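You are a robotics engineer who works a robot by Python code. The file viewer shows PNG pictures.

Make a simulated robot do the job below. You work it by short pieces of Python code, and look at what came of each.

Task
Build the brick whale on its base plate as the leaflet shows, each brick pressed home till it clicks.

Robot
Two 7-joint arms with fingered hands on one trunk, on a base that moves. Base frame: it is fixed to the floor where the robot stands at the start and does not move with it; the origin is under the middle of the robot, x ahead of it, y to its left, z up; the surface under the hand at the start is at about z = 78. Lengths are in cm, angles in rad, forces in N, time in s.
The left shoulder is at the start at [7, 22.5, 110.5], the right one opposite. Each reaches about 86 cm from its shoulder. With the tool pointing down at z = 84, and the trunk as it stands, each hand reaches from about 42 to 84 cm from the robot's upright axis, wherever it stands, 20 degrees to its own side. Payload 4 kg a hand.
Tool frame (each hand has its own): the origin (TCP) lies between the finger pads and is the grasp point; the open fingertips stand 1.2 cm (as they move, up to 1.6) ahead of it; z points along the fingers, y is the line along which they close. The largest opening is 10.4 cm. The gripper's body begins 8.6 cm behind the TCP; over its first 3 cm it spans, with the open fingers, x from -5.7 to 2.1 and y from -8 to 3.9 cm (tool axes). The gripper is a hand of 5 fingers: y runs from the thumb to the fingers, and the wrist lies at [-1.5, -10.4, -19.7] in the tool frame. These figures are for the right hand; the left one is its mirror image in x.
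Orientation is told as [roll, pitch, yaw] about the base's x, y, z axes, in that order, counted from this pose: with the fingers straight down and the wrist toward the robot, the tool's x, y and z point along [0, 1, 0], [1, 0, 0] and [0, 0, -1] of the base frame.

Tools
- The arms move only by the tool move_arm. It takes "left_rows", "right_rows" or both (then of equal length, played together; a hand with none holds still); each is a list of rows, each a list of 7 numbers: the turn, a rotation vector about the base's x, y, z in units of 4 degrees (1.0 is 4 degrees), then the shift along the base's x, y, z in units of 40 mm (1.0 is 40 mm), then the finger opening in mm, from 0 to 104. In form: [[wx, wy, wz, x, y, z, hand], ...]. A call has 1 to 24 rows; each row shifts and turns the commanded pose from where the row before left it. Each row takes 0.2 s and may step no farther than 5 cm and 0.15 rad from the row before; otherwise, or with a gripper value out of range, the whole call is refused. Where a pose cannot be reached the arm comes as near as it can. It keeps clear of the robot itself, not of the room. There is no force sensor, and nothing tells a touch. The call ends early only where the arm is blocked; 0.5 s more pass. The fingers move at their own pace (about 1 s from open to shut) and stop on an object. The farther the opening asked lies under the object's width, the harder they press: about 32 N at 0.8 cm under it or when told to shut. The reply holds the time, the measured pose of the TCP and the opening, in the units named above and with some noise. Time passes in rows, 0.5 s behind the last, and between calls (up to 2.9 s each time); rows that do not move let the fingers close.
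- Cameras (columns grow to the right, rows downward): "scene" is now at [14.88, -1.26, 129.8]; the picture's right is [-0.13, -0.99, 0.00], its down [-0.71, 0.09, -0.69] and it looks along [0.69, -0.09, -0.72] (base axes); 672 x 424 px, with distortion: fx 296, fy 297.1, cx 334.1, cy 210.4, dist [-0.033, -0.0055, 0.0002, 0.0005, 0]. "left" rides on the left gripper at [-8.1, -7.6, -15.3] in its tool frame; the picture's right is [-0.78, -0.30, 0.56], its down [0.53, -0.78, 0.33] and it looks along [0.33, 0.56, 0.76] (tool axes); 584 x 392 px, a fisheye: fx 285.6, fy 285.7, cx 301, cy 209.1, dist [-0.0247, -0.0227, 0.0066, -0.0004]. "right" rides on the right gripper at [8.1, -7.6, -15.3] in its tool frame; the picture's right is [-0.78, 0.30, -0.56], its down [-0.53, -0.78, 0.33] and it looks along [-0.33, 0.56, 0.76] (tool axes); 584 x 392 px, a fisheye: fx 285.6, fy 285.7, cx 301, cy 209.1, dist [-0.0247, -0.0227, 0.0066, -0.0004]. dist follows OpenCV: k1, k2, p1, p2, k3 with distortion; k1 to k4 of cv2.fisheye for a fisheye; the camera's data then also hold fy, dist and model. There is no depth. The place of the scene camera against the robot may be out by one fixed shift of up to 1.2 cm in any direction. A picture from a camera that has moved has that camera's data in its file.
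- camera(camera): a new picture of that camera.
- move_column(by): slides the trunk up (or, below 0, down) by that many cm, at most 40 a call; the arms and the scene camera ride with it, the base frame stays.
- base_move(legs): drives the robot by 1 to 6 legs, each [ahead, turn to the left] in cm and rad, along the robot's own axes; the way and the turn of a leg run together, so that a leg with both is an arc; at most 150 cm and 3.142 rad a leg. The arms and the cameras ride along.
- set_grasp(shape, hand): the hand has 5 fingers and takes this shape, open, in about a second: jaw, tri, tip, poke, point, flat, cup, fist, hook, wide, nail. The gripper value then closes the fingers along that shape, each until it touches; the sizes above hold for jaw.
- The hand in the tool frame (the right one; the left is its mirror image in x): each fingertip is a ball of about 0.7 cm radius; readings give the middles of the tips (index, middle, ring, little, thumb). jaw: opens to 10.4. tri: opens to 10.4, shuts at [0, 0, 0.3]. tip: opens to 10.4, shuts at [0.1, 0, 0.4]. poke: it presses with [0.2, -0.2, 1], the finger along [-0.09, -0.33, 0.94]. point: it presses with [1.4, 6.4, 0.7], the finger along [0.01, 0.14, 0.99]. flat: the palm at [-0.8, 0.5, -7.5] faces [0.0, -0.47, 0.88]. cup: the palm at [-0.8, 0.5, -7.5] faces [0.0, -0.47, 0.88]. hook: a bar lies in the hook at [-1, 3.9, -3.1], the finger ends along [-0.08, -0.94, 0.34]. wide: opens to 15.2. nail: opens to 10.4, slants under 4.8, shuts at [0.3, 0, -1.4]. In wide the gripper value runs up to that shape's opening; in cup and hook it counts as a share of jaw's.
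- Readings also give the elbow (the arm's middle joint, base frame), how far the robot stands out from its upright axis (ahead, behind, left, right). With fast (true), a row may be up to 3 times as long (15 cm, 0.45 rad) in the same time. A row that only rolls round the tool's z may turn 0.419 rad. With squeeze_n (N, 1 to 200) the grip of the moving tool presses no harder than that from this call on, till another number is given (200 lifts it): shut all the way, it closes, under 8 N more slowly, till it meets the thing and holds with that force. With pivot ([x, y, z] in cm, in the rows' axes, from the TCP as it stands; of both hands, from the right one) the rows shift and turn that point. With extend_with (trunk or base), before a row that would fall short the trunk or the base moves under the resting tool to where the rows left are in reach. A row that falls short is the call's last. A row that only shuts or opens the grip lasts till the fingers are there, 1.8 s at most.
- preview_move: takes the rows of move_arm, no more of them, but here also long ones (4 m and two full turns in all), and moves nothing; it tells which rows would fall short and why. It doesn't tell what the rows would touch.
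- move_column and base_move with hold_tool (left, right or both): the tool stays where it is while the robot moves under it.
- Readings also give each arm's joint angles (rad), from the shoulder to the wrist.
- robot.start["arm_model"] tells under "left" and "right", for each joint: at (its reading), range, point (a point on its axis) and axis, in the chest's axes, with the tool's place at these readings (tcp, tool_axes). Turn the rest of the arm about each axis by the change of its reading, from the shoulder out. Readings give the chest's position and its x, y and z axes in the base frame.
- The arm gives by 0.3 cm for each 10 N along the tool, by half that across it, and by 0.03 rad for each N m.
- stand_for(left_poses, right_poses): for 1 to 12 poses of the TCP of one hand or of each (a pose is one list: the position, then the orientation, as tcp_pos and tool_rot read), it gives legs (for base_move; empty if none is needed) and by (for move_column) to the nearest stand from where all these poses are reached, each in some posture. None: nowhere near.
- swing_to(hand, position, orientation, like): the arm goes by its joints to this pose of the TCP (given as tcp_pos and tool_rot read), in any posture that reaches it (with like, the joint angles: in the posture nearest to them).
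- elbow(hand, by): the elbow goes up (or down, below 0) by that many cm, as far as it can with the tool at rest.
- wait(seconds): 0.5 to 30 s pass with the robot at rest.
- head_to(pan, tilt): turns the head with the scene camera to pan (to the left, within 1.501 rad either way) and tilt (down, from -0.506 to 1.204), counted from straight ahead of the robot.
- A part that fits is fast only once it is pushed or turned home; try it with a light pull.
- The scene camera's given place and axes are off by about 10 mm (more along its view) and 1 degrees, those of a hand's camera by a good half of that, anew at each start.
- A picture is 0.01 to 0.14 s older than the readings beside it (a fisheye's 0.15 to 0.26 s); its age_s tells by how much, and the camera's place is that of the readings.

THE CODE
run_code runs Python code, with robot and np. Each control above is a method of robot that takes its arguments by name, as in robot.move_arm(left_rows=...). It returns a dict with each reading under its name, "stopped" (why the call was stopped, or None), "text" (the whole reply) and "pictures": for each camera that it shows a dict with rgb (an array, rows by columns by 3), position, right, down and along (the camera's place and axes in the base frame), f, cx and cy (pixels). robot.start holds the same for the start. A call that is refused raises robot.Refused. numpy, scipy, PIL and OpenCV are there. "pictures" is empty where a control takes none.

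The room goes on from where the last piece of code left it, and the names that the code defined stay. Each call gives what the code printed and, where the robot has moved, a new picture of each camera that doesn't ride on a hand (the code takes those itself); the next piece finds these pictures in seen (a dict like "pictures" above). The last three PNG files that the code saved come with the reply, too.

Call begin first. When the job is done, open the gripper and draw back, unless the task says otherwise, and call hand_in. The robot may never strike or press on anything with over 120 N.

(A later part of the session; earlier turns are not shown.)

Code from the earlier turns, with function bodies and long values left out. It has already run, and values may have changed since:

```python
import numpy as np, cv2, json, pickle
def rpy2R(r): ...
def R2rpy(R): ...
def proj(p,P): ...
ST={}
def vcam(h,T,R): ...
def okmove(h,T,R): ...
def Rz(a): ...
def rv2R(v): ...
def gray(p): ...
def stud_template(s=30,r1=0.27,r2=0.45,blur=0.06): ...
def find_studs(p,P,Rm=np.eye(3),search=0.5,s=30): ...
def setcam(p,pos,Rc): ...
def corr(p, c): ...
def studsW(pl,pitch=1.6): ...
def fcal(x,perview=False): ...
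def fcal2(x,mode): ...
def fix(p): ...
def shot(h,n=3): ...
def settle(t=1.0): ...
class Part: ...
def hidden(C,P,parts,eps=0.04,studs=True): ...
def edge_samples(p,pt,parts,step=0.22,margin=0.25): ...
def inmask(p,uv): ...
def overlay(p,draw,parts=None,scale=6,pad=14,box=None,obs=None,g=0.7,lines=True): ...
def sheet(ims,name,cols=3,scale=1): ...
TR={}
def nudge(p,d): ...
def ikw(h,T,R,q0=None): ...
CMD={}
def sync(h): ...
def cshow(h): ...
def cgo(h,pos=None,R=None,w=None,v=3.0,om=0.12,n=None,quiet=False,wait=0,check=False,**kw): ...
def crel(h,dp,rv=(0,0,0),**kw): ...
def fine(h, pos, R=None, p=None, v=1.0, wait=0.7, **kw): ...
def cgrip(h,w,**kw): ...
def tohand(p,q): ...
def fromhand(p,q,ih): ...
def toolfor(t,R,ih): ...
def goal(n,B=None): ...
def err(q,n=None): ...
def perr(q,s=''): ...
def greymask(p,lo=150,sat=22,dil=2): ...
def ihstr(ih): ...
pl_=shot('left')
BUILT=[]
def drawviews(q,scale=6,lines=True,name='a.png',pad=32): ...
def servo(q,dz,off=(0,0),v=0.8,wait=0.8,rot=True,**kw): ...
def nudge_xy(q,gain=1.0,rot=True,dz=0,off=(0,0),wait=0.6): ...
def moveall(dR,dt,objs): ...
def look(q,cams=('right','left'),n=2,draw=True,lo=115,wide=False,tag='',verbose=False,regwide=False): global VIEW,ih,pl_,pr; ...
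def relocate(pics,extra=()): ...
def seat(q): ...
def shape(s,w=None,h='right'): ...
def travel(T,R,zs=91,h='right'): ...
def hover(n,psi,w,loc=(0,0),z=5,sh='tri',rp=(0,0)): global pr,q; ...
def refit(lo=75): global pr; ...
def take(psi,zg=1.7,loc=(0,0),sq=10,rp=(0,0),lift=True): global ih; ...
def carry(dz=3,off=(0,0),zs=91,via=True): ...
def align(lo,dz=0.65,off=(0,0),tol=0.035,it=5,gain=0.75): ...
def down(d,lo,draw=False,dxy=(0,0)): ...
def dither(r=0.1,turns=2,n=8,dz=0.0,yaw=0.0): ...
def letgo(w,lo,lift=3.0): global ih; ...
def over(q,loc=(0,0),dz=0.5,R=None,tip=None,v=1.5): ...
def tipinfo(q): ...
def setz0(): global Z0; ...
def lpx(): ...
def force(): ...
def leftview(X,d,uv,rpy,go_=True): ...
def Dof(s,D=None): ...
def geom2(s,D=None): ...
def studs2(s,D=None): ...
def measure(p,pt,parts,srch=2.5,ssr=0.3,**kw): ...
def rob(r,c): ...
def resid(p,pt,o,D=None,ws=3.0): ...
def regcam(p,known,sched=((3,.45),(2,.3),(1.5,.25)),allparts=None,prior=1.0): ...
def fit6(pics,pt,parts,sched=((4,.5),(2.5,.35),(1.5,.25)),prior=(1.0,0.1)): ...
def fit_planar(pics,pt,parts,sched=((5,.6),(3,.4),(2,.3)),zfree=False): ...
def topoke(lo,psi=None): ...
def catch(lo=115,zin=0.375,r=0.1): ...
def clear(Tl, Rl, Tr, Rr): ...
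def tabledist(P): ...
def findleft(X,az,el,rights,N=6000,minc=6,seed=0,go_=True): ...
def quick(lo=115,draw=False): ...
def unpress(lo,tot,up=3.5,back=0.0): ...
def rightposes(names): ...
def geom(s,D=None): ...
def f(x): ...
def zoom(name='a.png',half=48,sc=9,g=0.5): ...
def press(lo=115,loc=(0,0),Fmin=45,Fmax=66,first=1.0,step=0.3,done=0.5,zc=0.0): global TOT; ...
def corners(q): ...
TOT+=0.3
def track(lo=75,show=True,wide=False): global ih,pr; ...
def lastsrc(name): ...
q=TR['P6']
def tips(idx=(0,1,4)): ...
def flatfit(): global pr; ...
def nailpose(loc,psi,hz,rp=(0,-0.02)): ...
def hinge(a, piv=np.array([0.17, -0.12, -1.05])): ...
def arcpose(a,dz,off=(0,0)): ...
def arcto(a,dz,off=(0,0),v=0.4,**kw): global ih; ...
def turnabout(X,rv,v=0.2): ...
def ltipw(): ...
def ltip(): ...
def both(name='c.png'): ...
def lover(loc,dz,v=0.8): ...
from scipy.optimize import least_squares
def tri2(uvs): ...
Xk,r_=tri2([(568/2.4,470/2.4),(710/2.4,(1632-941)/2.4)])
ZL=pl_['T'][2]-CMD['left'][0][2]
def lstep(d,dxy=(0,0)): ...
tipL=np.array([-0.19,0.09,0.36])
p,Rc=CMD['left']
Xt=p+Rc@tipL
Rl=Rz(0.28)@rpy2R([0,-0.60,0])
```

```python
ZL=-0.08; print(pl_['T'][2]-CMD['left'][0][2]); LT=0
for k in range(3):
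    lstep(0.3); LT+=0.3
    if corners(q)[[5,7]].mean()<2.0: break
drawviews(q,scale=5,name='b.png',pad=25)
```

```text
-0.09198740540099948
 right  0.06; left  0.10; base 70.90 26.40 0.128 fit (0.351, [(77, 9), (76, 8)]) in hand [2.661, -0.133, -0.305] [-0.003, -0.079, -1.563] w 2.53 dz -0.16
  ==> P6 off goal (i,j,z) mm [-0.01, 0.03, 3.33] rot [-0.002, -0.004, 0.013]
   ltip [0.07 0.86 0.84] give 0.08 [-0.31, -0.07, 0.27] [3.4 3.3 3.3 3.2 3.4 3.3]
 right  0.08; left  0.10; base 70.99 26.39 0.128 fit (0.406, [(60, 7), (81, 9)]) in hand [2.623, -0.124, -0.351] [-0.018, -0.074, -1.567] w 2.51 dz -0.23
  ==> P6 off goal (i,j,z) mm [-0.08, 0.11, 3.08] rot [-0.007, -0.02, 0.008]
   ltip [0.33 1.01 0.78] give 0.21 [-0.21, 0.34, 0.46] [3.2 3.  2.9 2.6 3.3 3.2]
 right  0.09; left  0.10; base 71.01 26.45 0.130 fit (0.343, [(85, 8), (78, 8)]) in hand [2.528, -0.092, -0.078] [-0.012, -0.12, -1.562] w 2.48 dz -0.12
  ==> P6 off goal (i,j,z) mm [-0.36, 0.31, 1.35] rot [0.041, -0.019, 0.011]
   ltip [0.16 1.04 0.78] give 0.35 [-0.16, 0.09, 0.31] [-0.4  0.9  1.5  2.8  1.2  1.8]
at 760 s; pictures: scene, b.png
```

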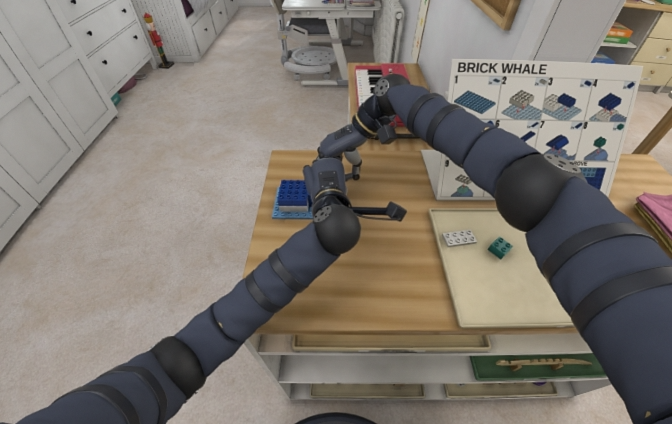

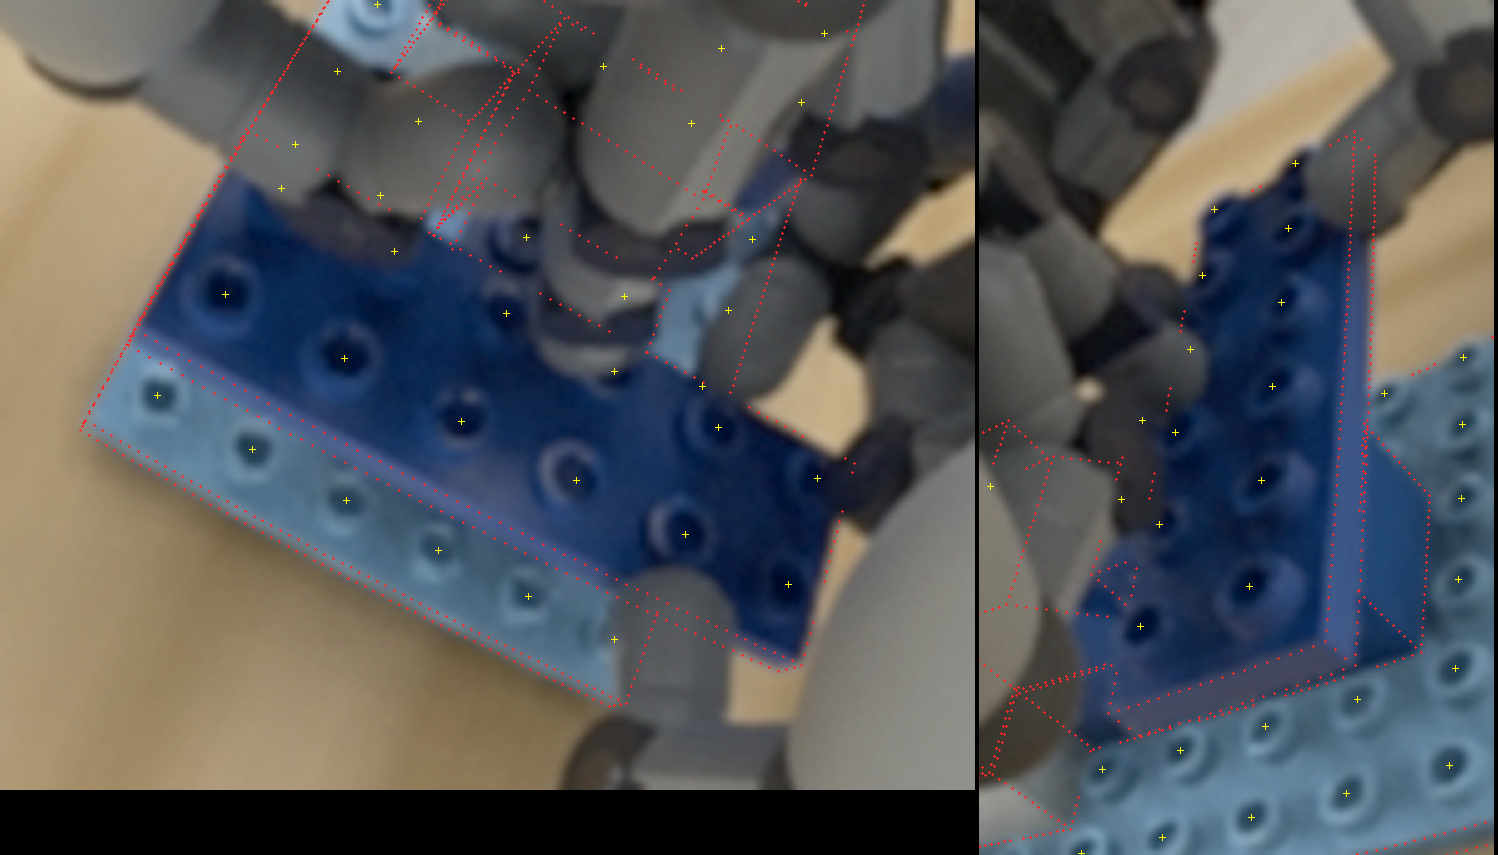

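```python
ih=None
cgrip('right',46,squeeze_n=200); settle(0.5); look(q,draw=False); print(corners(q)[[1,5,7,11,4,6]].round(1))
for k in range(3):
    lstep(0.3,(0,-0.07)); LT+=0.3
    if ltip()[1]>1.25 or pl_['T'][2]-CMD['left'][0][2]-ZL>0.95: break
drawviews(q,scale=5,name='b.png',pad=25)
```

```text
width 4.53 [[0.06, 3.04, -1.44], [-0.95, -0.42, -4.77], [-2.45, -0.48, -5.76], [-3.61, -0.81, -6.27], [0.15, -3.06, -1.55]]
 right  0.10; left  0.11; base 71.07 26.47 0.136 fit (0.288, [(98, 7), (103, 10)]) dz -0.14
  ==> P6 off goal (i,j,z) mm [-0.26, 0.19, -0.06] rot [-0.023, 0.026, 0.011]
[ 1.1  0.3 -0.  -0.8 -0.1 -0.5]
 right  0.08; left  0.11; base 71.03 26.47 0.136 fit (0.27, [(90, 8), (99, 10)]) dz -0.12
  ==> P6 off goal (i,j,z) mm [0.01, -0.26, -0.14] rot [-0.004, 0.022, 0.012]
   ltip [0.09 1.08 0.82] give 0.50 [-0.17, 0.23, 0.3] [ 0.2  0.1  0.  -0.1 -0.3 -0.4]
 right  0.12; left  0.10; base 70.98 26.48 0.137 fit (0.277, [(90, 7), (99, 9)]) dz -0.09
  ==> P6 off goal (i,j,z) mm [-0.19, 0.04, -0.34] rot [-0.001, 0.019, 0.011]
   ltip [0.17 1.01 0.68] give 0.77 [-0.21, 0.23, 0.47] [-0.1 -0.2 -0.2 -0.2 -0.5 -0.5]
 right  0.10; left  0.11; base 71.04 26.39 0.135 fit (0.273, [(91, 7), (95, 10)]) dz -0.09
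  ==> P6 off goal (i,j,z) mm [0.13, -0.33, -0.18] rot [-0.004, 0.019, 0.013]
   ltip [0.1  1.02 0.71] give 1.07 [-0.22, 0.23, 0.41] [ 0.1  0.  -0.1 -0.2 -0.3 -0.4]
at 766 s; pictures: scene, b.png
```

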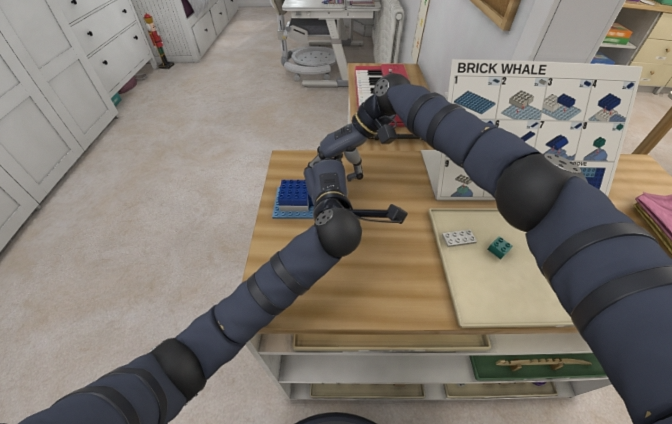

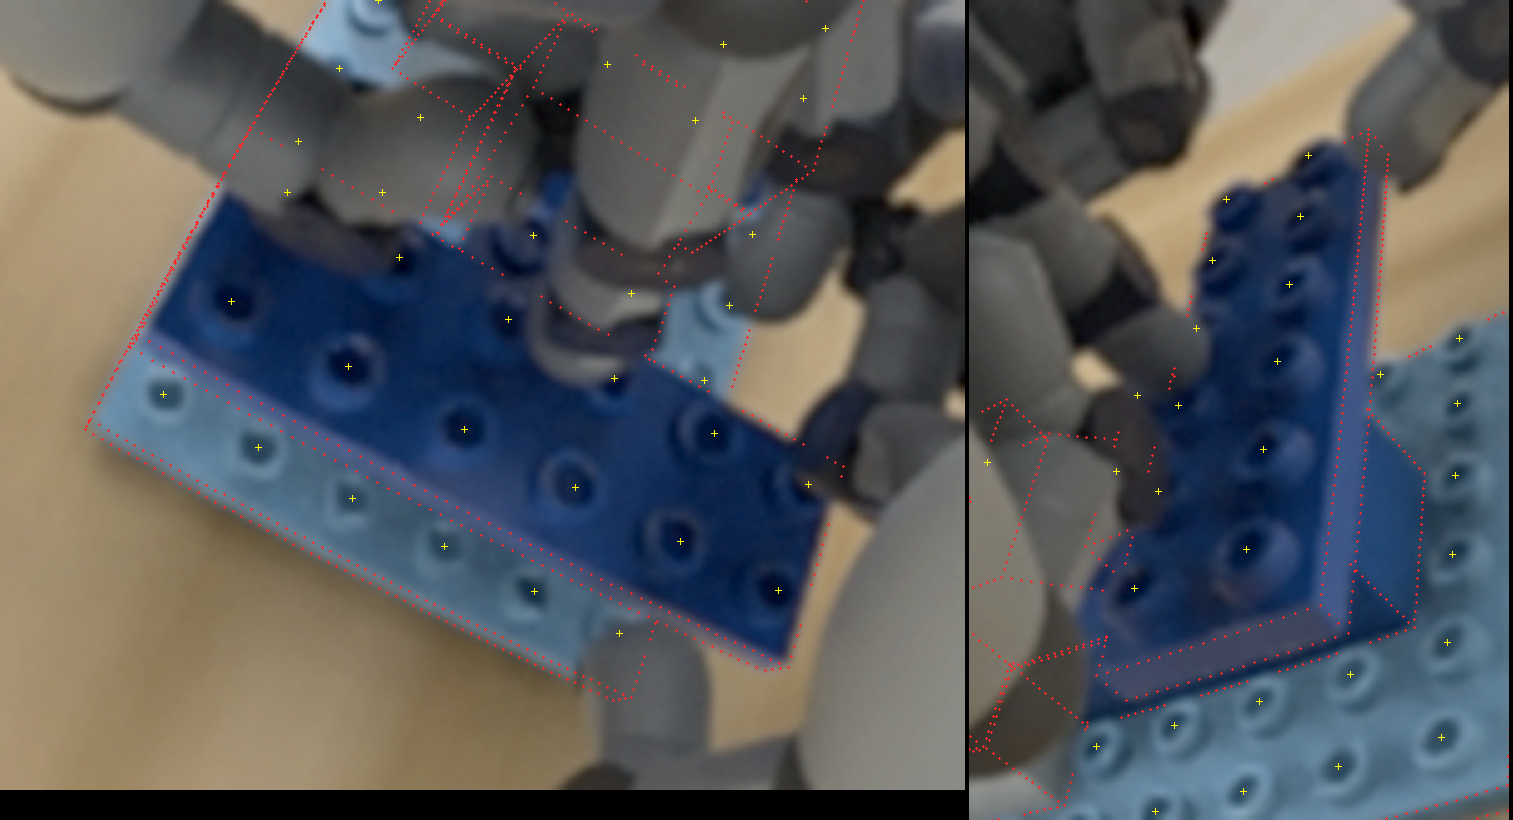

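```python
crel('right',[2.5,0.3,2.0],v=0.8,quiet=True)
crel('right',[0.5,0,2.0],v=1.0,wait=0.5,quiet=True)
crel('left',[-0.15,0.15,LT+0.3],v=0.4,quiet=True)
crel('left',[-3,0,2.5],v=1.0,wait=0.6,quiet=True)
seat(q); relocate([shot('right',1),shot('left',1)],[q]); look(q,regwide=True,draw=False); print(corners(q).round(1))
zoom('a.png',half=70,sc=6)
```

```text
relocated [0.105, 70.437, 25.94]
 right  0.13; left  0.09; base 70.53 26.04 0.104 fit (0.172, [(144, 12), (124, 12)]) dz -1.05
  ==> P6 off goal (i,j,z) mm [-0.23, 0.21, -0.46] rot [-0.005, 0.011, 0.008]
[-0.4 -0.2 -0.4 -0.3 -0.5 -0.3 -0.6 -0.4 -0.7 -0.5 -0.7 -0.6]
at 774 s; pictures: scene, a.png
```

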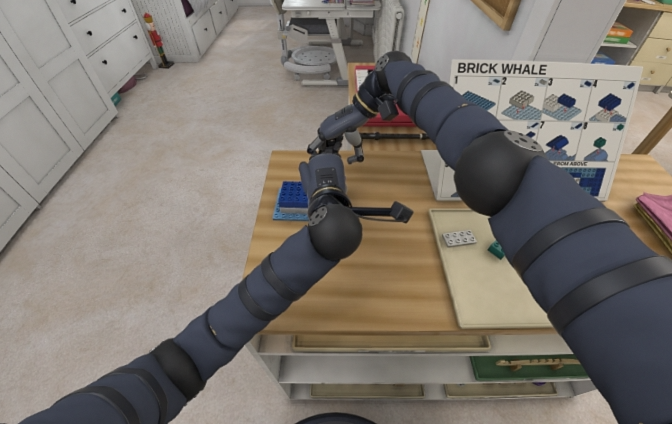

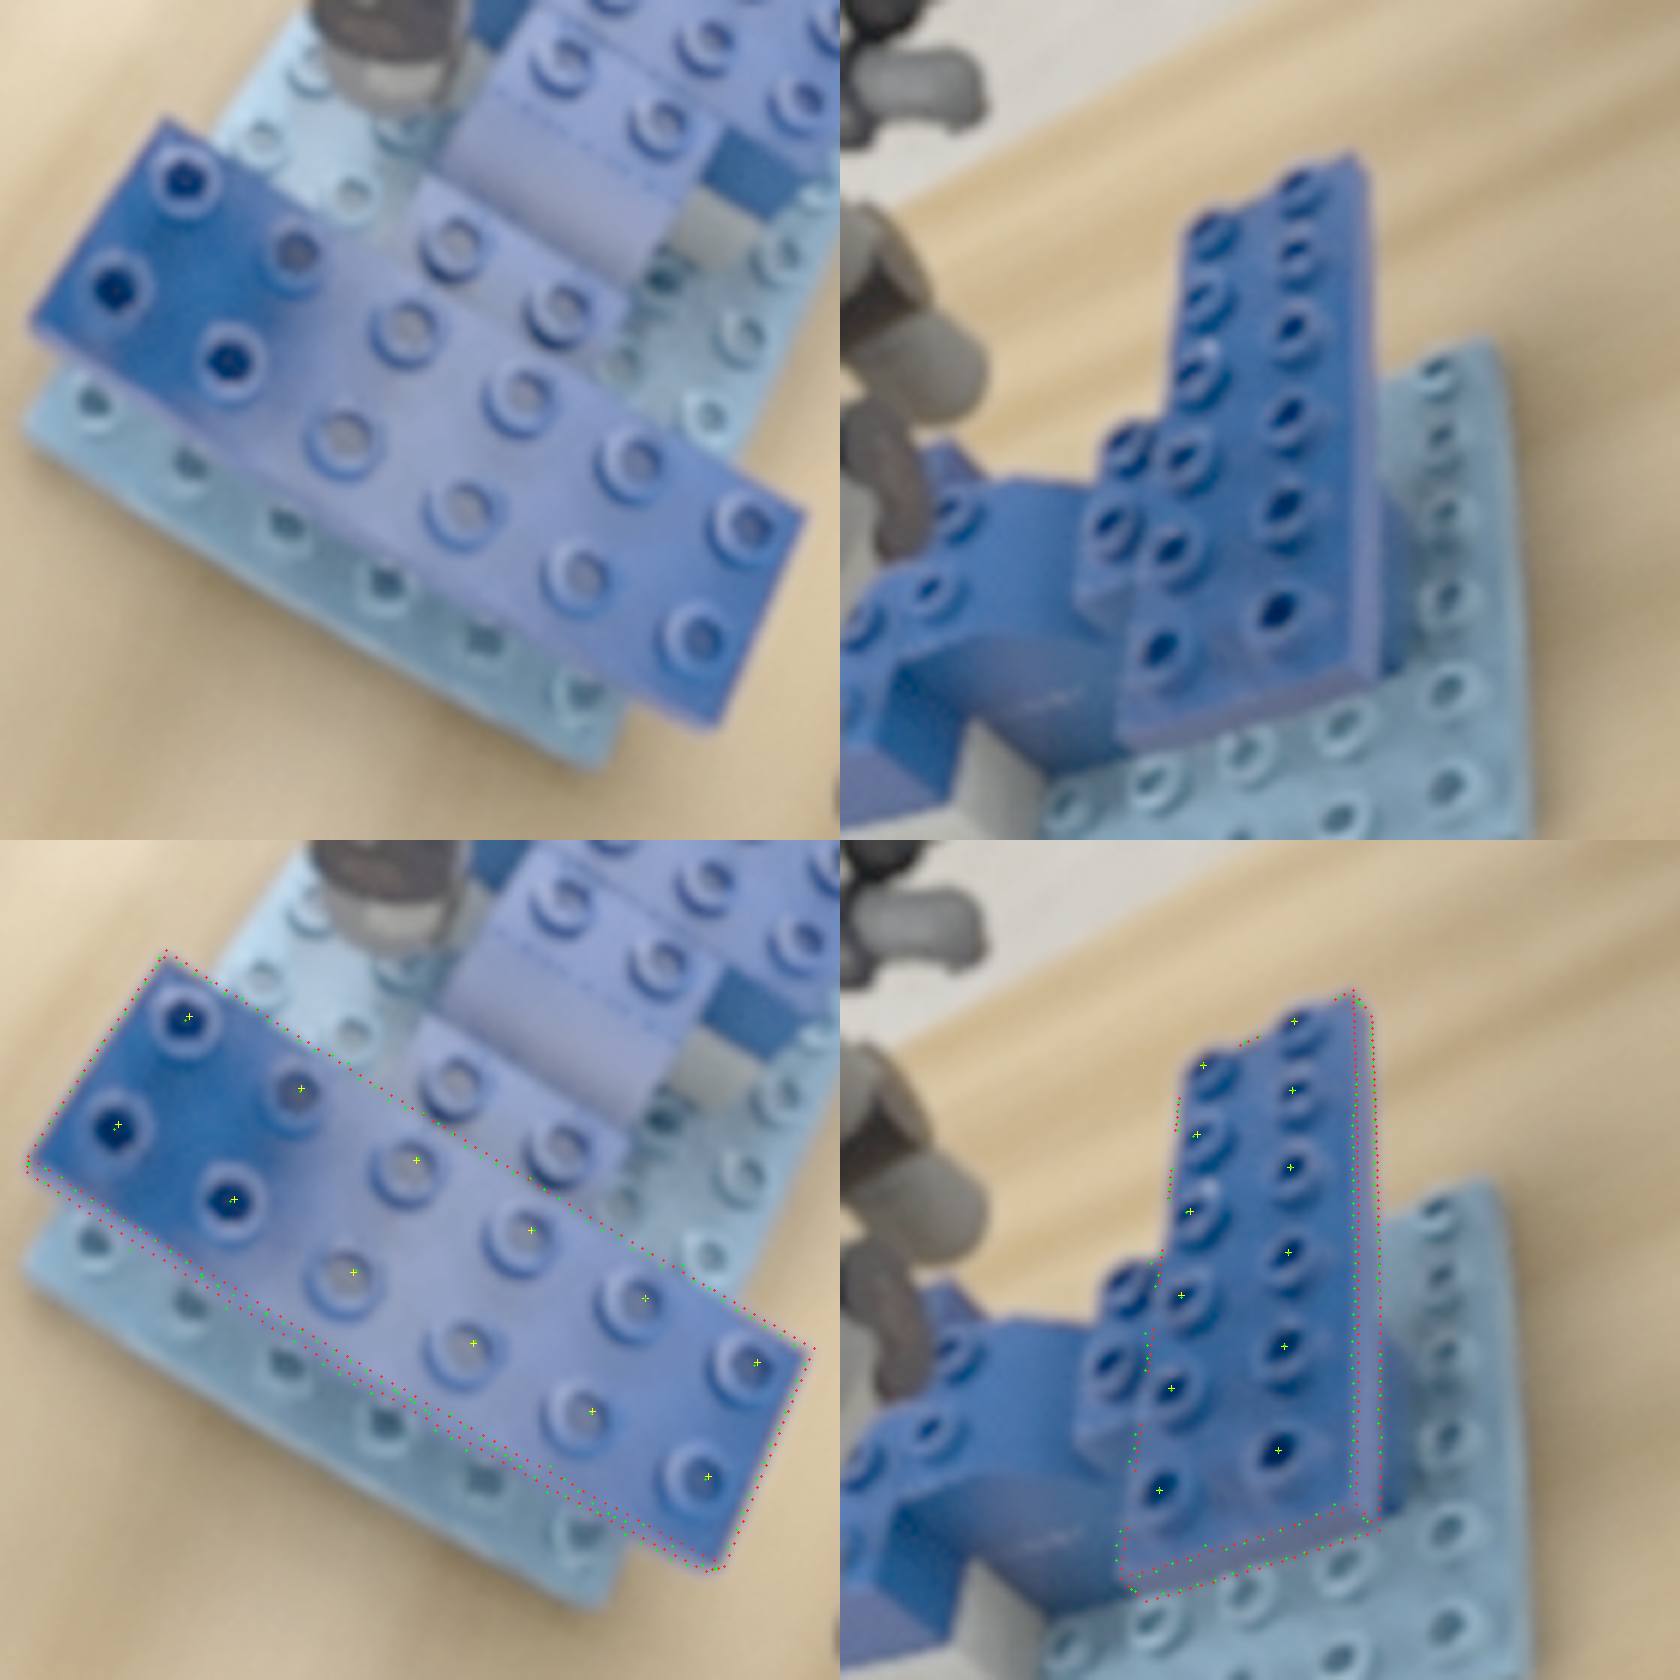

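```python
seat(q); BUILT.append(q)
print(ST['right_tcp_pos'],CMD['right'][0],ST['right_tool_rot'],R2rpy(CMD['right'][1]),ST['right_joints'] if 'right_joints' in ST else [k for k in ST])
```

```text
[76.76, 20.83, 85.55] [77.09 20.64 86.55] [0.083, 0.0, 1.707] [0.08 0.01 1.7 ] ['stopped', 'clock', 'left_tcp_pos', 'left_tool_rot', 'left_width', 'left_shape', 'left_fingertips', 'left_joint angles', 'left_elbow', 'right_tcp_pos', 'right_tool_rot', 'right_width', 'right_shape', 'right_fingertips', 'right_joint angles', 'right_elbow', 'trunk travel left (down, up)', 'robot x, y, heading', 'stands out', 'chest position', 'chest axes', 'head pan, tilt', 'arm_model', "right joints allow a turn about the tool's z of", 'right hand out of reach, approached as far as the arm can', "left joints allow a turn about the tool's z of"]
at 774 s; pictures: none, as the robot has not moved
```

```python
sync('right')
crel('left',[-7,6,3],v=2,quiet=True)
cgo('right',[72,14,90],[0,0,1.6],v=2,check=True,quiet=True)
psi=TR['S2'].yaw()+np.pi
hover('S2',psi,82,loc=(0,0.3),z=4.5,sh='tri'); print(tips())
X=goal('S2')[0]+[0,0,0.8]
Tl,Rl=findleft(X,185,20,rightposes(['S2','S1']),minc=5.5,go_=False)
print(CMD['left'][0])
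```

```text
width 8.29 [[0.78, 4.8, 0.38], [-0.9, 4.81, 0.44], [-2.48, -0.72, -5.56], [-3.61, -0.84, -6.2], [-0.06, -4.94, 0.31]]
right at [ 65.24 -39.34  83.17] [0.002, 0.004, 1.416] | off cmd [-0.13 -0.14  0.14] [-0.004, 0.003, 0.003] w 8.3 q [1.3, 1.3, -1.4, 0.9, 2.2, -1.5, -1.8]
(0.101, 159) S2 t=[65.084 -39.128 78.534] rpy=[0.000 0.000 -1.728] moved [0.01 0.03 0.  ]
[[-4.53 -0.64  4.25]
 [-4.55  1.04  4.19]
 [ 5.2   0.21  4.35]]
d 19.1 el 18 az 182 clear 6.1 T [64.65 42.25 82.39] [-0.34 -0.77  0.61] [475. 181.] elbow [16.62 51.34 82.02]
[61.54 27.25 90.75]
at 787 s; pictures: scene, a.png
```

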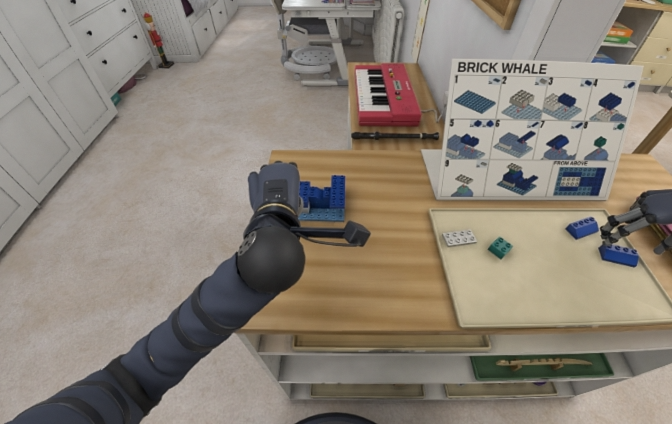

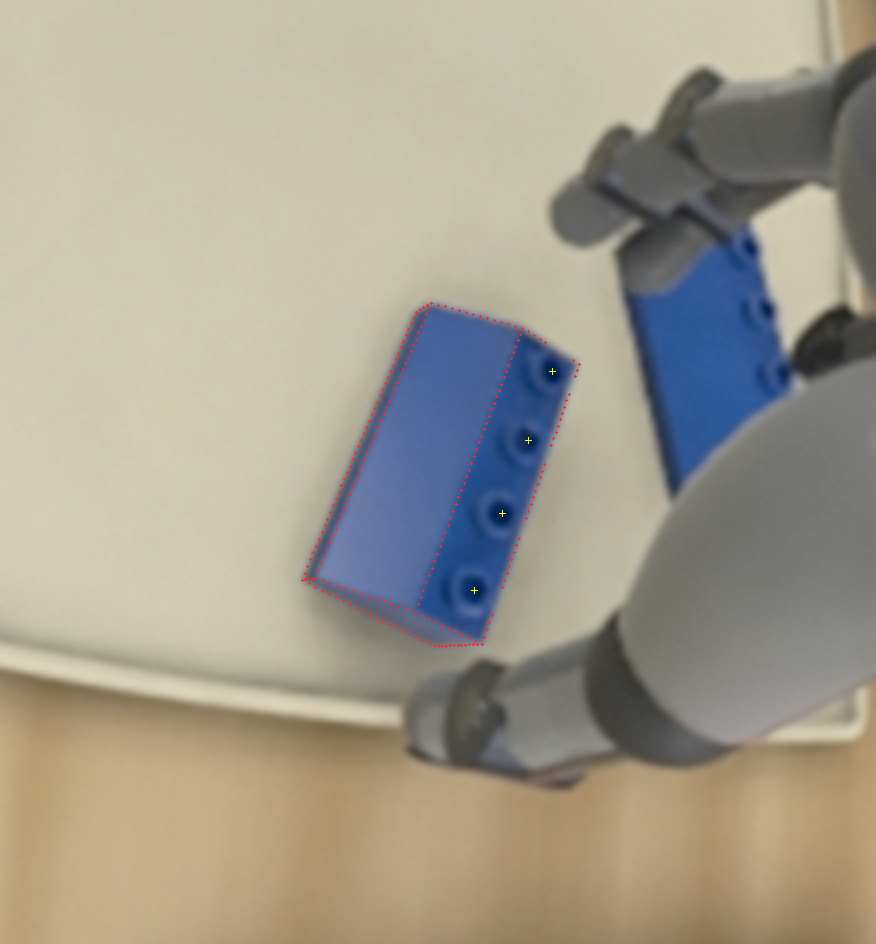

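```python
cgo('left',[Tl[0],Tl[1],89],Rl,v=2.5,check=True,quiet=True); cgo('left',Tl,Rl,v=2,check=True,wait=0.5)
cgrip('right',76,squeeze_n=200); refit()
take(q.yaw()+np.pi,zg=1.3,loc=(0,0.32),sq=8,rp=(0,-0.012)); print(tips())
```

```text
left at [64.34 42.13 82.38] [-0.342, -0.77, 0.611] | off cmd [-0.31 -0.12 -0.01] [-0.001, 0.0, -0.003] w 0.0 q [0.1, 0.6, -0.5, 2.1, -0.7, -0.9, 1.4]
width 7.43 [[0.82, 4.37, 0.41], [-0.89, 4.42, 0.41], [-2.43, -0.75, -5.65], [-3.61, -0.84, -6.2], [-0.01, -4.23, 0.2]]
(0.076, 146) S2 t=[65.066 -39.119 78.534] rpy=[0.000 0.000 -1.730] moved [-0.02  0.01  0.  ]
(0.167, 145) S2 t=[65.105 -39.217 78.534] rpy=[0.000 0.000 -1.724] moved [ 0.04 -0.1   0.  ]
right at [ 65.44 -39.34  80.07] [0.004, -0.011, 1.408] | off cmd [-0.13 -0.29  0.36] [-0.007, 0.008, -0.001] w 7.62 q [1.2, 1.2, -1.4, 0.8, 2.3, -1.5, -1.8]
width 5.78 [[0.95, 3.38, 0.41], [-0.88, 3.26, 0.48], [-2.53, -0.74, -6.07], [-3.68, -0.77, -6.67], [-0.07, -4.2, 0.29]]
(0.282, [(109, 4)]) in hand [0.401, -0.476, 1.447] [-0.021, -0.024, 3.125] w 5.71 [[0.95, 3.38, 0.41], [-0.88, 3.26, 0.48], [-0.02, -4.14, 0.22]] S2 t=[64.929 -39.810 78.490] rpy=[-0.022 -0.009 -1.749]
(0.182, [(103, 4)]) in hand [0.443, -0.394, 1.515] [-0.018, -0.017, 3.111] w 5.77 [[0.76, 3.33, 0.38], [-0.88, 3.26, 0.48], [0.08, -4.15, 0.26]] S2 t=[64.814 -39.752 84.021] rpy=[-0.022 0.001 -1.763]
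[[-3.69 -0.45  1.19]
 [-3.67  1.19  1.12]
 [ 3.76  0.46  1.2 ]]
at 800 s; pictures: scene, a.png
```

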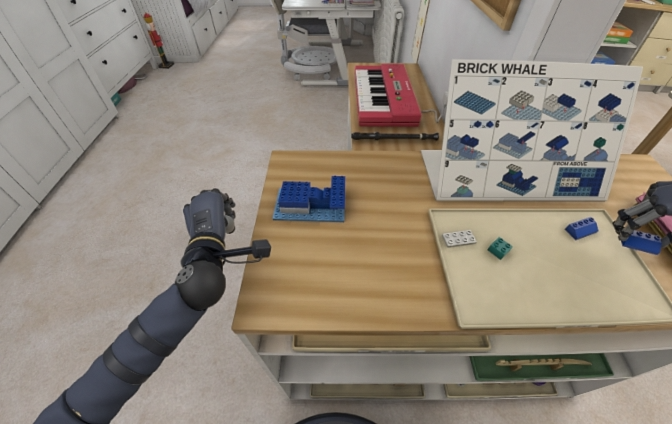

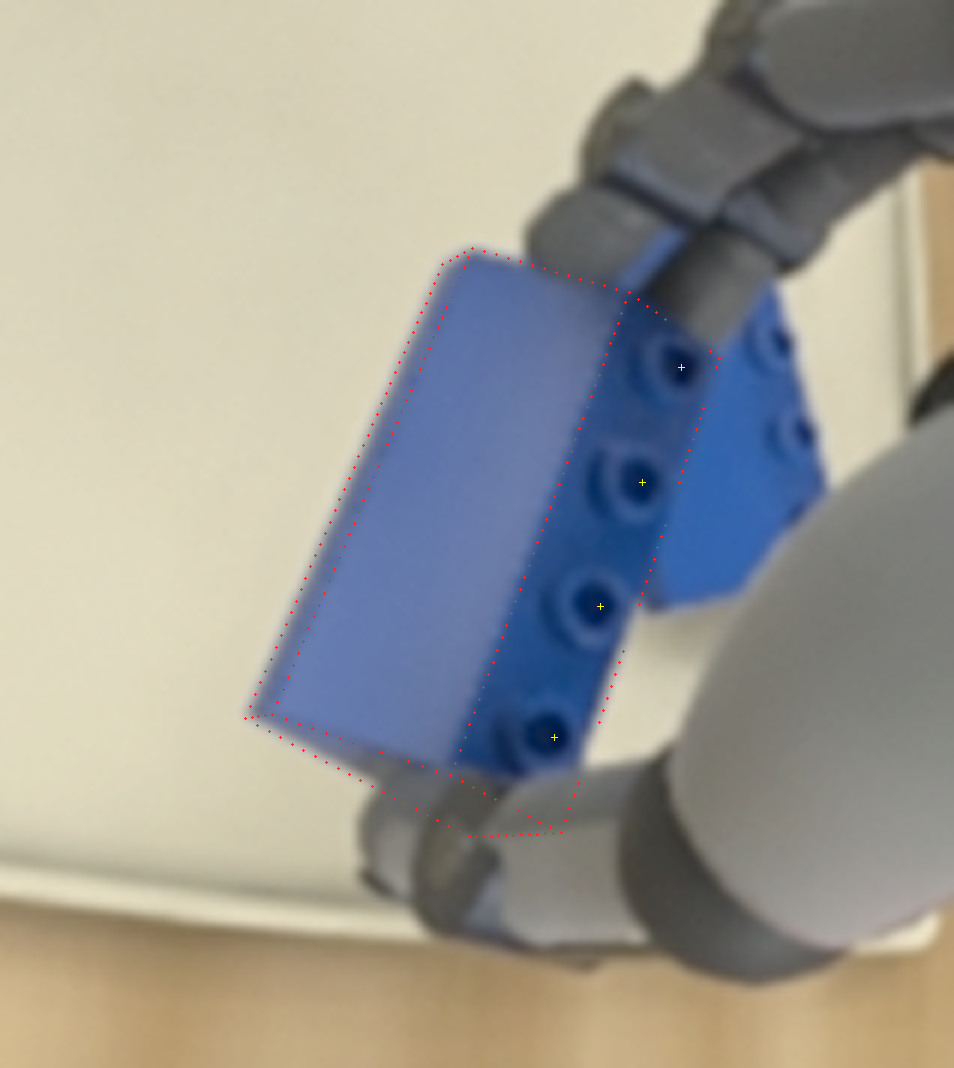

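```python
_dv=drawviews
def drawviews(q,scale=5,lines=True,name='a.png',pad=26): return _dv(q,scale,lines,name,pad)
carry(dz=3)
print(clear(*CMD['left'],*CMD['right']))
relocate([shot('right',1),shot('left',1)]); look(q,regwide=True,wide=True,draw=False)
servo(q,1.6); look(q); print(tips())
```

```text
tool [70.45 30.46 87.11] [-0.02 -0.02  0.13]
right at [70.2  30.25 87.27] [-0.013, -0.01, 0.142] | off cmd [-0.25 -0.21  0.16] [0.004, 0.007, 0.007] w 5.68 q [1.5, -0.0, -1.6, 1.3, 0.8, -1.4, 1.3]
{'cam': 8.7, 'knuckle': 14.5, 'knuckle2': 19.0, 'tip': 12.4, 'idx': 13.1}
 right  0.12; left  0.18; base 70.53 26.11 0.104 fit (0.14, [(106, 4), (26, 0)]) in hand [0.369, -0.301, 1.558] [-0.025, -0.005, 3.123] w 5.68 dz 0.18
  ==> S2 off goal (i,j,z) mm [3.43, -3.02, 31.43] rot [0.002, 0.01, 0.019]
 right  0.11; left  0.18; base 70.49 26.07 0.104 fit (0.113, [(99, 4), (39, 0)]) in hand [0.356, -0.336, 1.573] [-0.012, -0.017, 3.125] w 5.68 dz 0.20
  ==> S2 off goal (i,j,z) mm [-0.64, -0.5, 15.99] rot [-0.005, -0.013, -0.002]
[[-3.64 -0.48  1.25]
 [-3.73  1.    1.19]
 [ 3.7   0.39  1.2 ]]
at 809 s; pictures: scene, a.png
```

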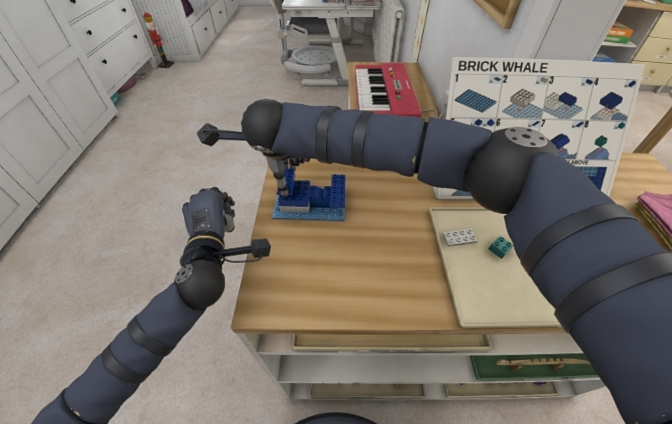

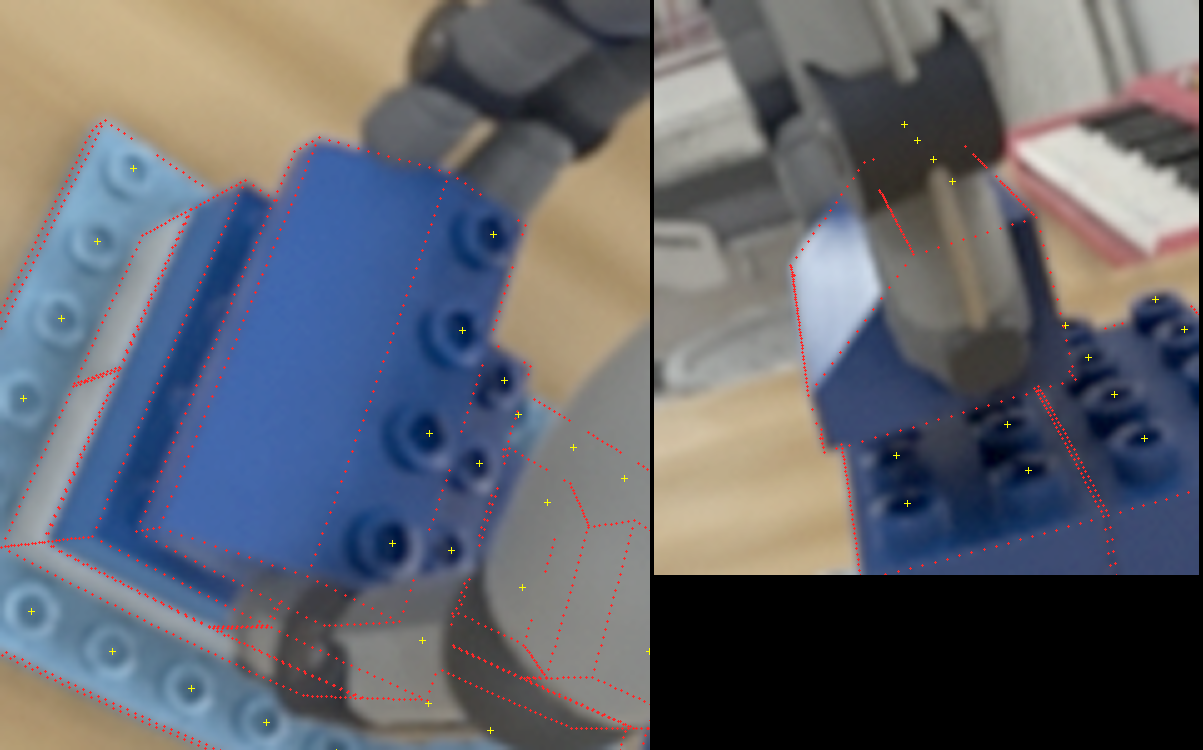

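```python
servo(q,0.75,v=0.5); look(q,draw=False)
print(align(115,0.62))
catch(115); print(corners(q).round(1))
```

```text
right  0.10; left  0.16; base 70.45 26.06 0.105 fit (0.138, [(103, 4), (46, 0)]) in hand [0.359, -0.345, 1.575] [-0.011, -0.022, 3.124] w 5.68 dz 0.15
  ==> S2 off goal (i,j,z) mm [-0.15, 1.61, 6.98] rot [-0.002, -0.008, -0.004]
 right  0.10; left  0.15; base 70.49 26.07 0.106 fit (0.135, [(94, 4), (47, 0)]) in hand [0.352, -0.348, 1.569] [-0.007, -0.022, 3.123] w 5.68 dz 0.19
  ==> S2 off goal (i,j,z) mm [-0.18, 0.69, 6.85] rot [-0.003, -0.012, -0.005]
 right  0.10; left  0.15; base 70.46 26.08 0.105 fit (0.106, [(76, 4), (50, 0)]) in hand [0.334, -0.358, 1.551] [0.008, -0.021, 3.123] w 5.68 dz 0.12
  ==> S2 off goal (i,j,z) mm [-0.09, 0.73, 5.83] rot [-0.002, -0.026, -0.005]
 right  0.11; left  0.17; base 70.52 26.04 0.105 fit (0.117, [(66, 4), (45, 0)]) in hand [0.337, -0.337, 1.56] [-0.002, -0.017, 3.123] w 5.68 dz 0.11
  ==> S2 off goal (i,j,z) mm [-0.96, 0.1, 5.73] rot [0.0, 0.002, -0.005]
 right  0.12; left  0.15; base 70.50 26.07 0.105 fit (0.128, [(68, 4), (45, 0)]) in hand [0.349, -0.361, 1.541] [0.002, -0.022, 3.123] w 5.68 dz 0.06
  ==> S2 off goal (i,j,z) mm [-0.09, -1.12, 5.33] rot [-0.003, -0.004, -0.004]
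 right  0.11; left  0.15; base 70.48 26.08 0.106 fit (0.123, [(68, 4), (41, 0)]) in hand [0.336, -0.339, 1.565] [-0.0, -0.018, 3.121] w 5.68 dz 0.07
  ==> S2 off goal (i,j,z) mm [-0.34, 0.43, 5.92] rot [0.0, -0.0, -0.007]
False
 right  0.12; left  0.15; base 70.47 26.08 0.106 fit (0.117, [(69, 4), (45, 0)]) in hand [0.327, -0.323, 1.558] [-0.0, -0.013, 3.127] w 5.64 dz 0.16
  ==> S2 off goal (i,j,z) mm [-0.08, 0.0, 3.6] rot [0.004, -0.001, -0.002]
force 2.765229875587731
[3.7 3.7 3.6 3.6 3.6 3.6 3.5 3.5]
at 818 s; pictures: scene, a.png
```

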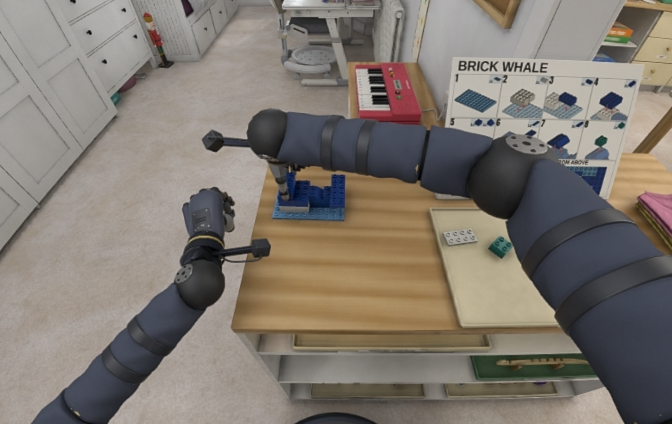

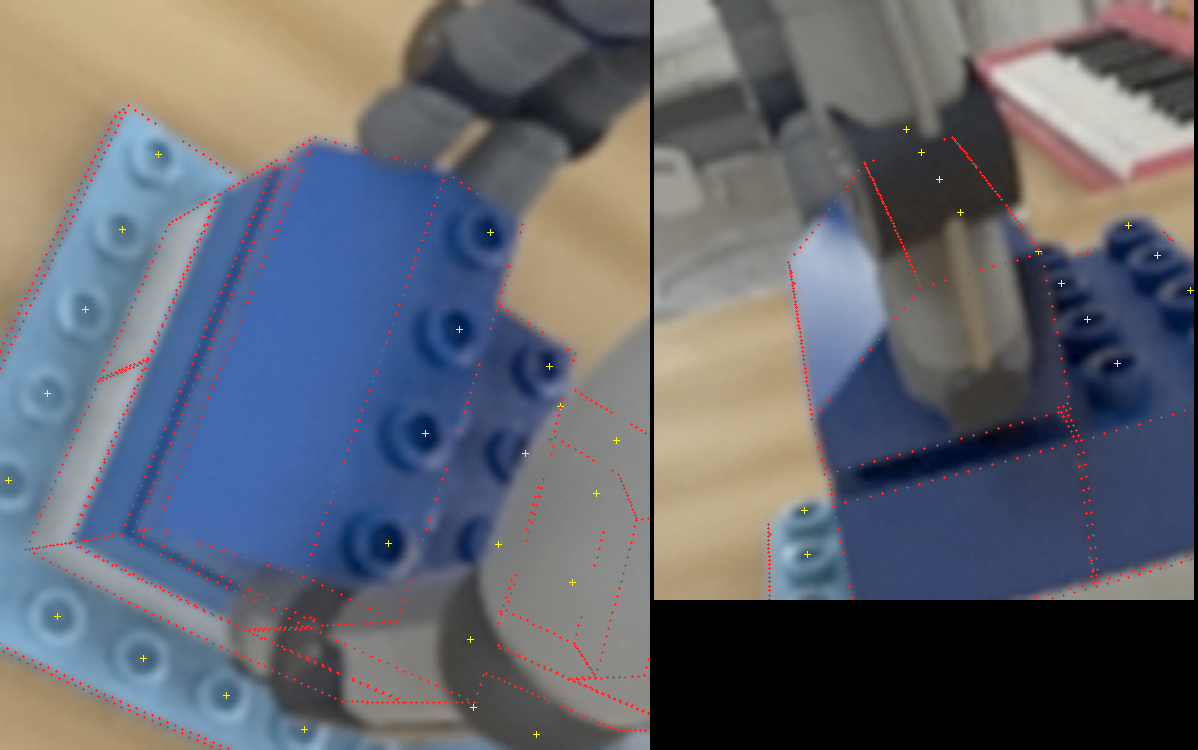

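```python
down(0.25,115); print(corners(q).round(1),force())
letgo(80,115); topoke(115); print(corners(q).round(1))
press(115,loc=(0,0.28),Fmin=55,Fmax=68,first=1.0,zc=0.27); print(corners(q).round(1))
```

```text
right  0.11; left  0.16; base 70.47 26.11 0.107 fit (0.121, [(69, 4), (46, 0)]) in hand [0.326, -0.363, 1.482] [0.004, -0.007, 3.123] w 5.70 dz 0.31
  ==> S2 off goal (i,j,z) mm [-0.01, 0.08, 3.36] rot [0.011, -0.006, -0.007]
[3.6 3.7 3.4 3.5 3.2 3.3 3.  3.1] 7.806635303358671
[[0.93, 4.76, 0.43], [-0.83, 4.66, 0.47], [0.03, -4.85, 0.34]]
width 0.0 [[0.26, 0.05, 0.27], [-0.92, -0.42, -4.69], [-2.48, -0.7, -5.56], [-3.71, -0.93, -6.13], [0.56, -0.28, -3.99]]
 right  0.09; left  0.14; base 70.40 26.07 0.098 fit (0.165, [(80, 4), (120, 1)]) dz 0.13
  ==> S2 off goal (i,j,z) mm [-0.16, -0.01, 3.32] rot [0.01, -0.003, 0.004]
[3.5 3.6 3.4 3.4 3.2 3.3 3.1 3.1]
 right  0.10; left  0.14; base 70.40 26.09 0.098 fit (0.106, [(82, 2), (116, 1)]) dz 0.13
  ==> S2 off goal (i,j,z) mm [-0.09, -0.24, 3.23] rot [0.006, -0.01, 0.003]
 right  0.10; left  0.14; base 70.43 26.08 0.098 fit (0.093, [(77, 2), (112, 1)]) dz 0.07
  ==> S2 off goal (i,j,z) mm [-0.15, -0.2, 3.04] rot [0.002, -0.005, 0.002]
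   tip in part [0.06 0.27 1.18] tip [0.3, -0.07, 0.29] force ~0 N
 right  0.11; left  0.14; base 70.44 26.09 0.095 fit (0.08, [(70, 1), (104, 0)]) dz 0.46
  ==> S2 off goal (i,j,z) mm [-0.14, -0.3, 3.05] rot [-0.002, -0.003, 0.002]
   tip in part [0.12 0.14 0.7 ] tip [0.36, -0.18, 0.16] force ~13 N
 right  0.12; left  0.14; base 70.44 26.10 0.096 fit (0.096, [(69, 1), (100, 1)]) dz 0.78
  ==> S2 off goal (i,j,z) mm [-0.2, -0.29, 2.75] rot [-0.003, 0.008, 0.002]
   tip in part [0.14 0.3  0.58] tip [0.18, -0.13, 0.33] force ~23 N
 right  0.10; left  0.16; base 70.43 26.04 0.096 fit (0.106, [(70, 1), (101, 0)]) dz 1.08
  ==> S2 off goal (i,j,z) mm [-0.14, -0.35, 2.68] rot [-0.008, 0.003, 0.002]
   tip in part [-0.    0.28  0.6 ] tip [0.2, 0.02, 0.31] force ~33 N
 right  0.12; left  0.14; base 70.52 26.05 0.095 fit (0.12, [(57, 1), (100, 0)]) dz 1.18
  ==> S2 off goal (i,j,z) mm [0.13, -0.64, 1.2] rot [-0.027, -0.031, 0.001]
   tip in part [-0.    0.28  0.67] tip [0.22, 0.03, 0.19] force ~37 N
 right  0.11; left  0.15; base 70.52 26.03 0.095 fit (0.084, [(43, 1), (88, 0)]) dz 1.37
  ==> S2 off goal (i,j,z) mm [0.25, -0.58, 0.68] rot [-0.001, -0.046, 0.002]
   tip in part [0.05 0.19 0.55] tip [0.33, -0.12, 0.25] force ~43 N
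 right  0.10; left  0.14; base 70.47 26.11 0.097 fit (0.075, [(46, 1), (87, 0)]) dz 1.50
  ==> S2 off goal (i,j,z) mm [0.22, -0.67, 0.55] rot [-0.004, -0.044, 0.001]
   tip in part [0.11 0.28 0.59] tip [0.29, -0.49, 0.04] force ~47 N
 right  0.10; left  0.16; base 70.40 26.03 0.096 fit (0.094, [(44, 1), (88, 0)]) dz 1.78
  ==> S2 off goal (i,j,z) mm [0.22, -0.59, 0.57] rot [-0.002, -0.047, 0.004]
   tip in part [0.08 0.24 0.47] tip [0.34, -0.57, 0.14] force ~57 N
 right  0.11; left  0.15; base 70.26 26.01 0.095 fit (0.087, [(45, 1), (87, 0)]) dz 2.02
  ==> S2 off goal (i,j,z) mm [0.19, -0.72, 0.65] rot [-0.002, -0.048, 0.004]
   tip in part [-0.03  0.31  0.55] tip [0.29, -0.48, -0.01] force ~65 N
[0.2 1.  0.2 1.  0.3 1.1 0.3 1.1]
at 840 s; pictures: scene, a.png, b.png
```

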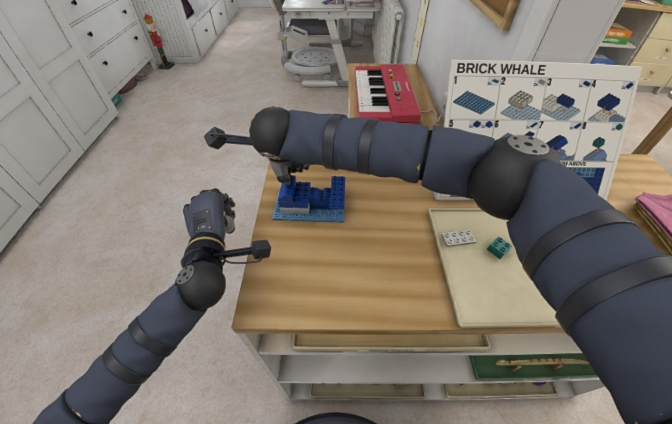

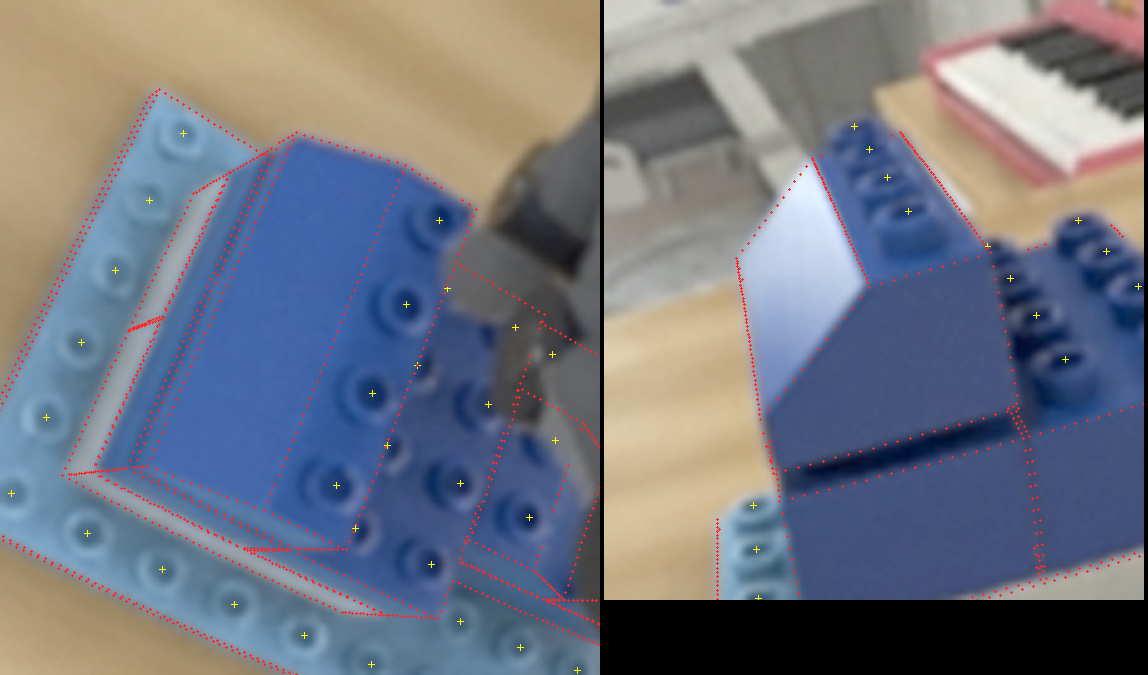

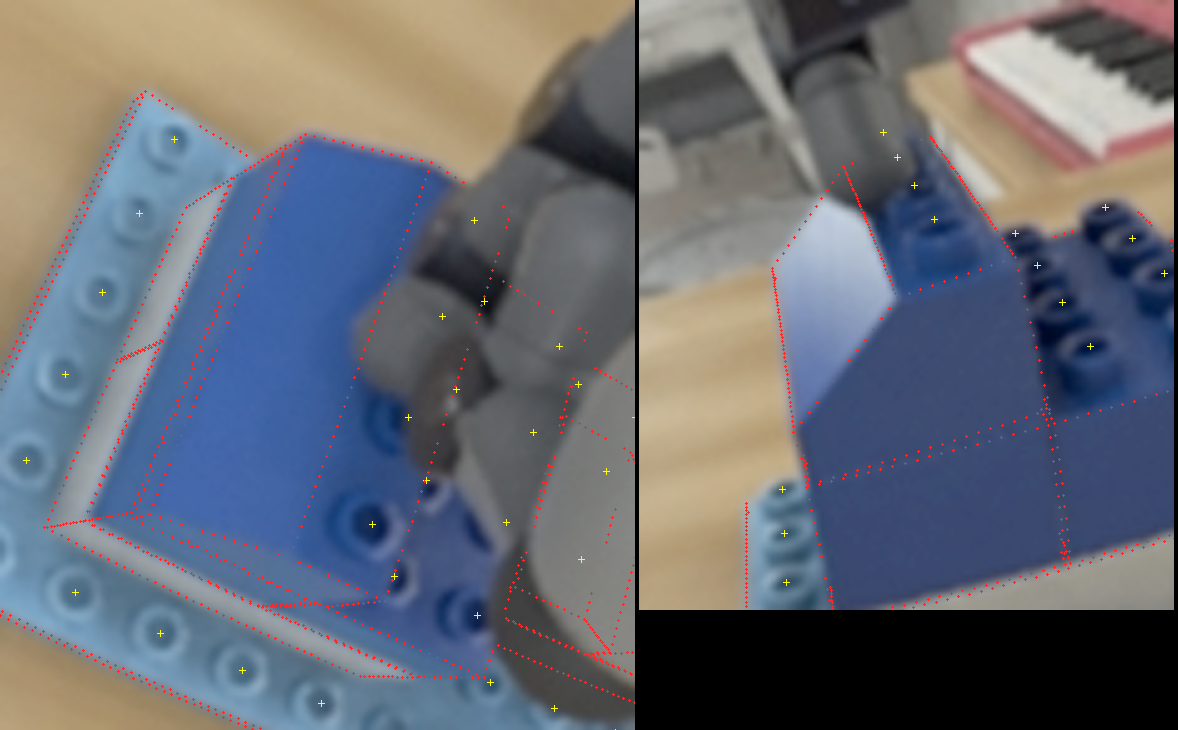

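```python
seat(q); unpress(115,TOT,back=0.6); zoom('a.png',half=52,sc=8)
```

```text
relocated [0.095, 70.055, 25.908]
 right  0.10; left  0.16; base 70.10 25.90 0.100 fit (0.165, [(56, 4), (103, 2)]) dz 0.10
  ==> S2 off goal (i,j,z) mm [-0.11, -0.17, -0.2] rot [-0.004, 0.003, 0.002]
stud heights mm [-0.27 -0.31 -0.21 -0.25 -0.14 -0.19 -0.08 -0.12]
at 844 s; pictures: scene, a.png
```

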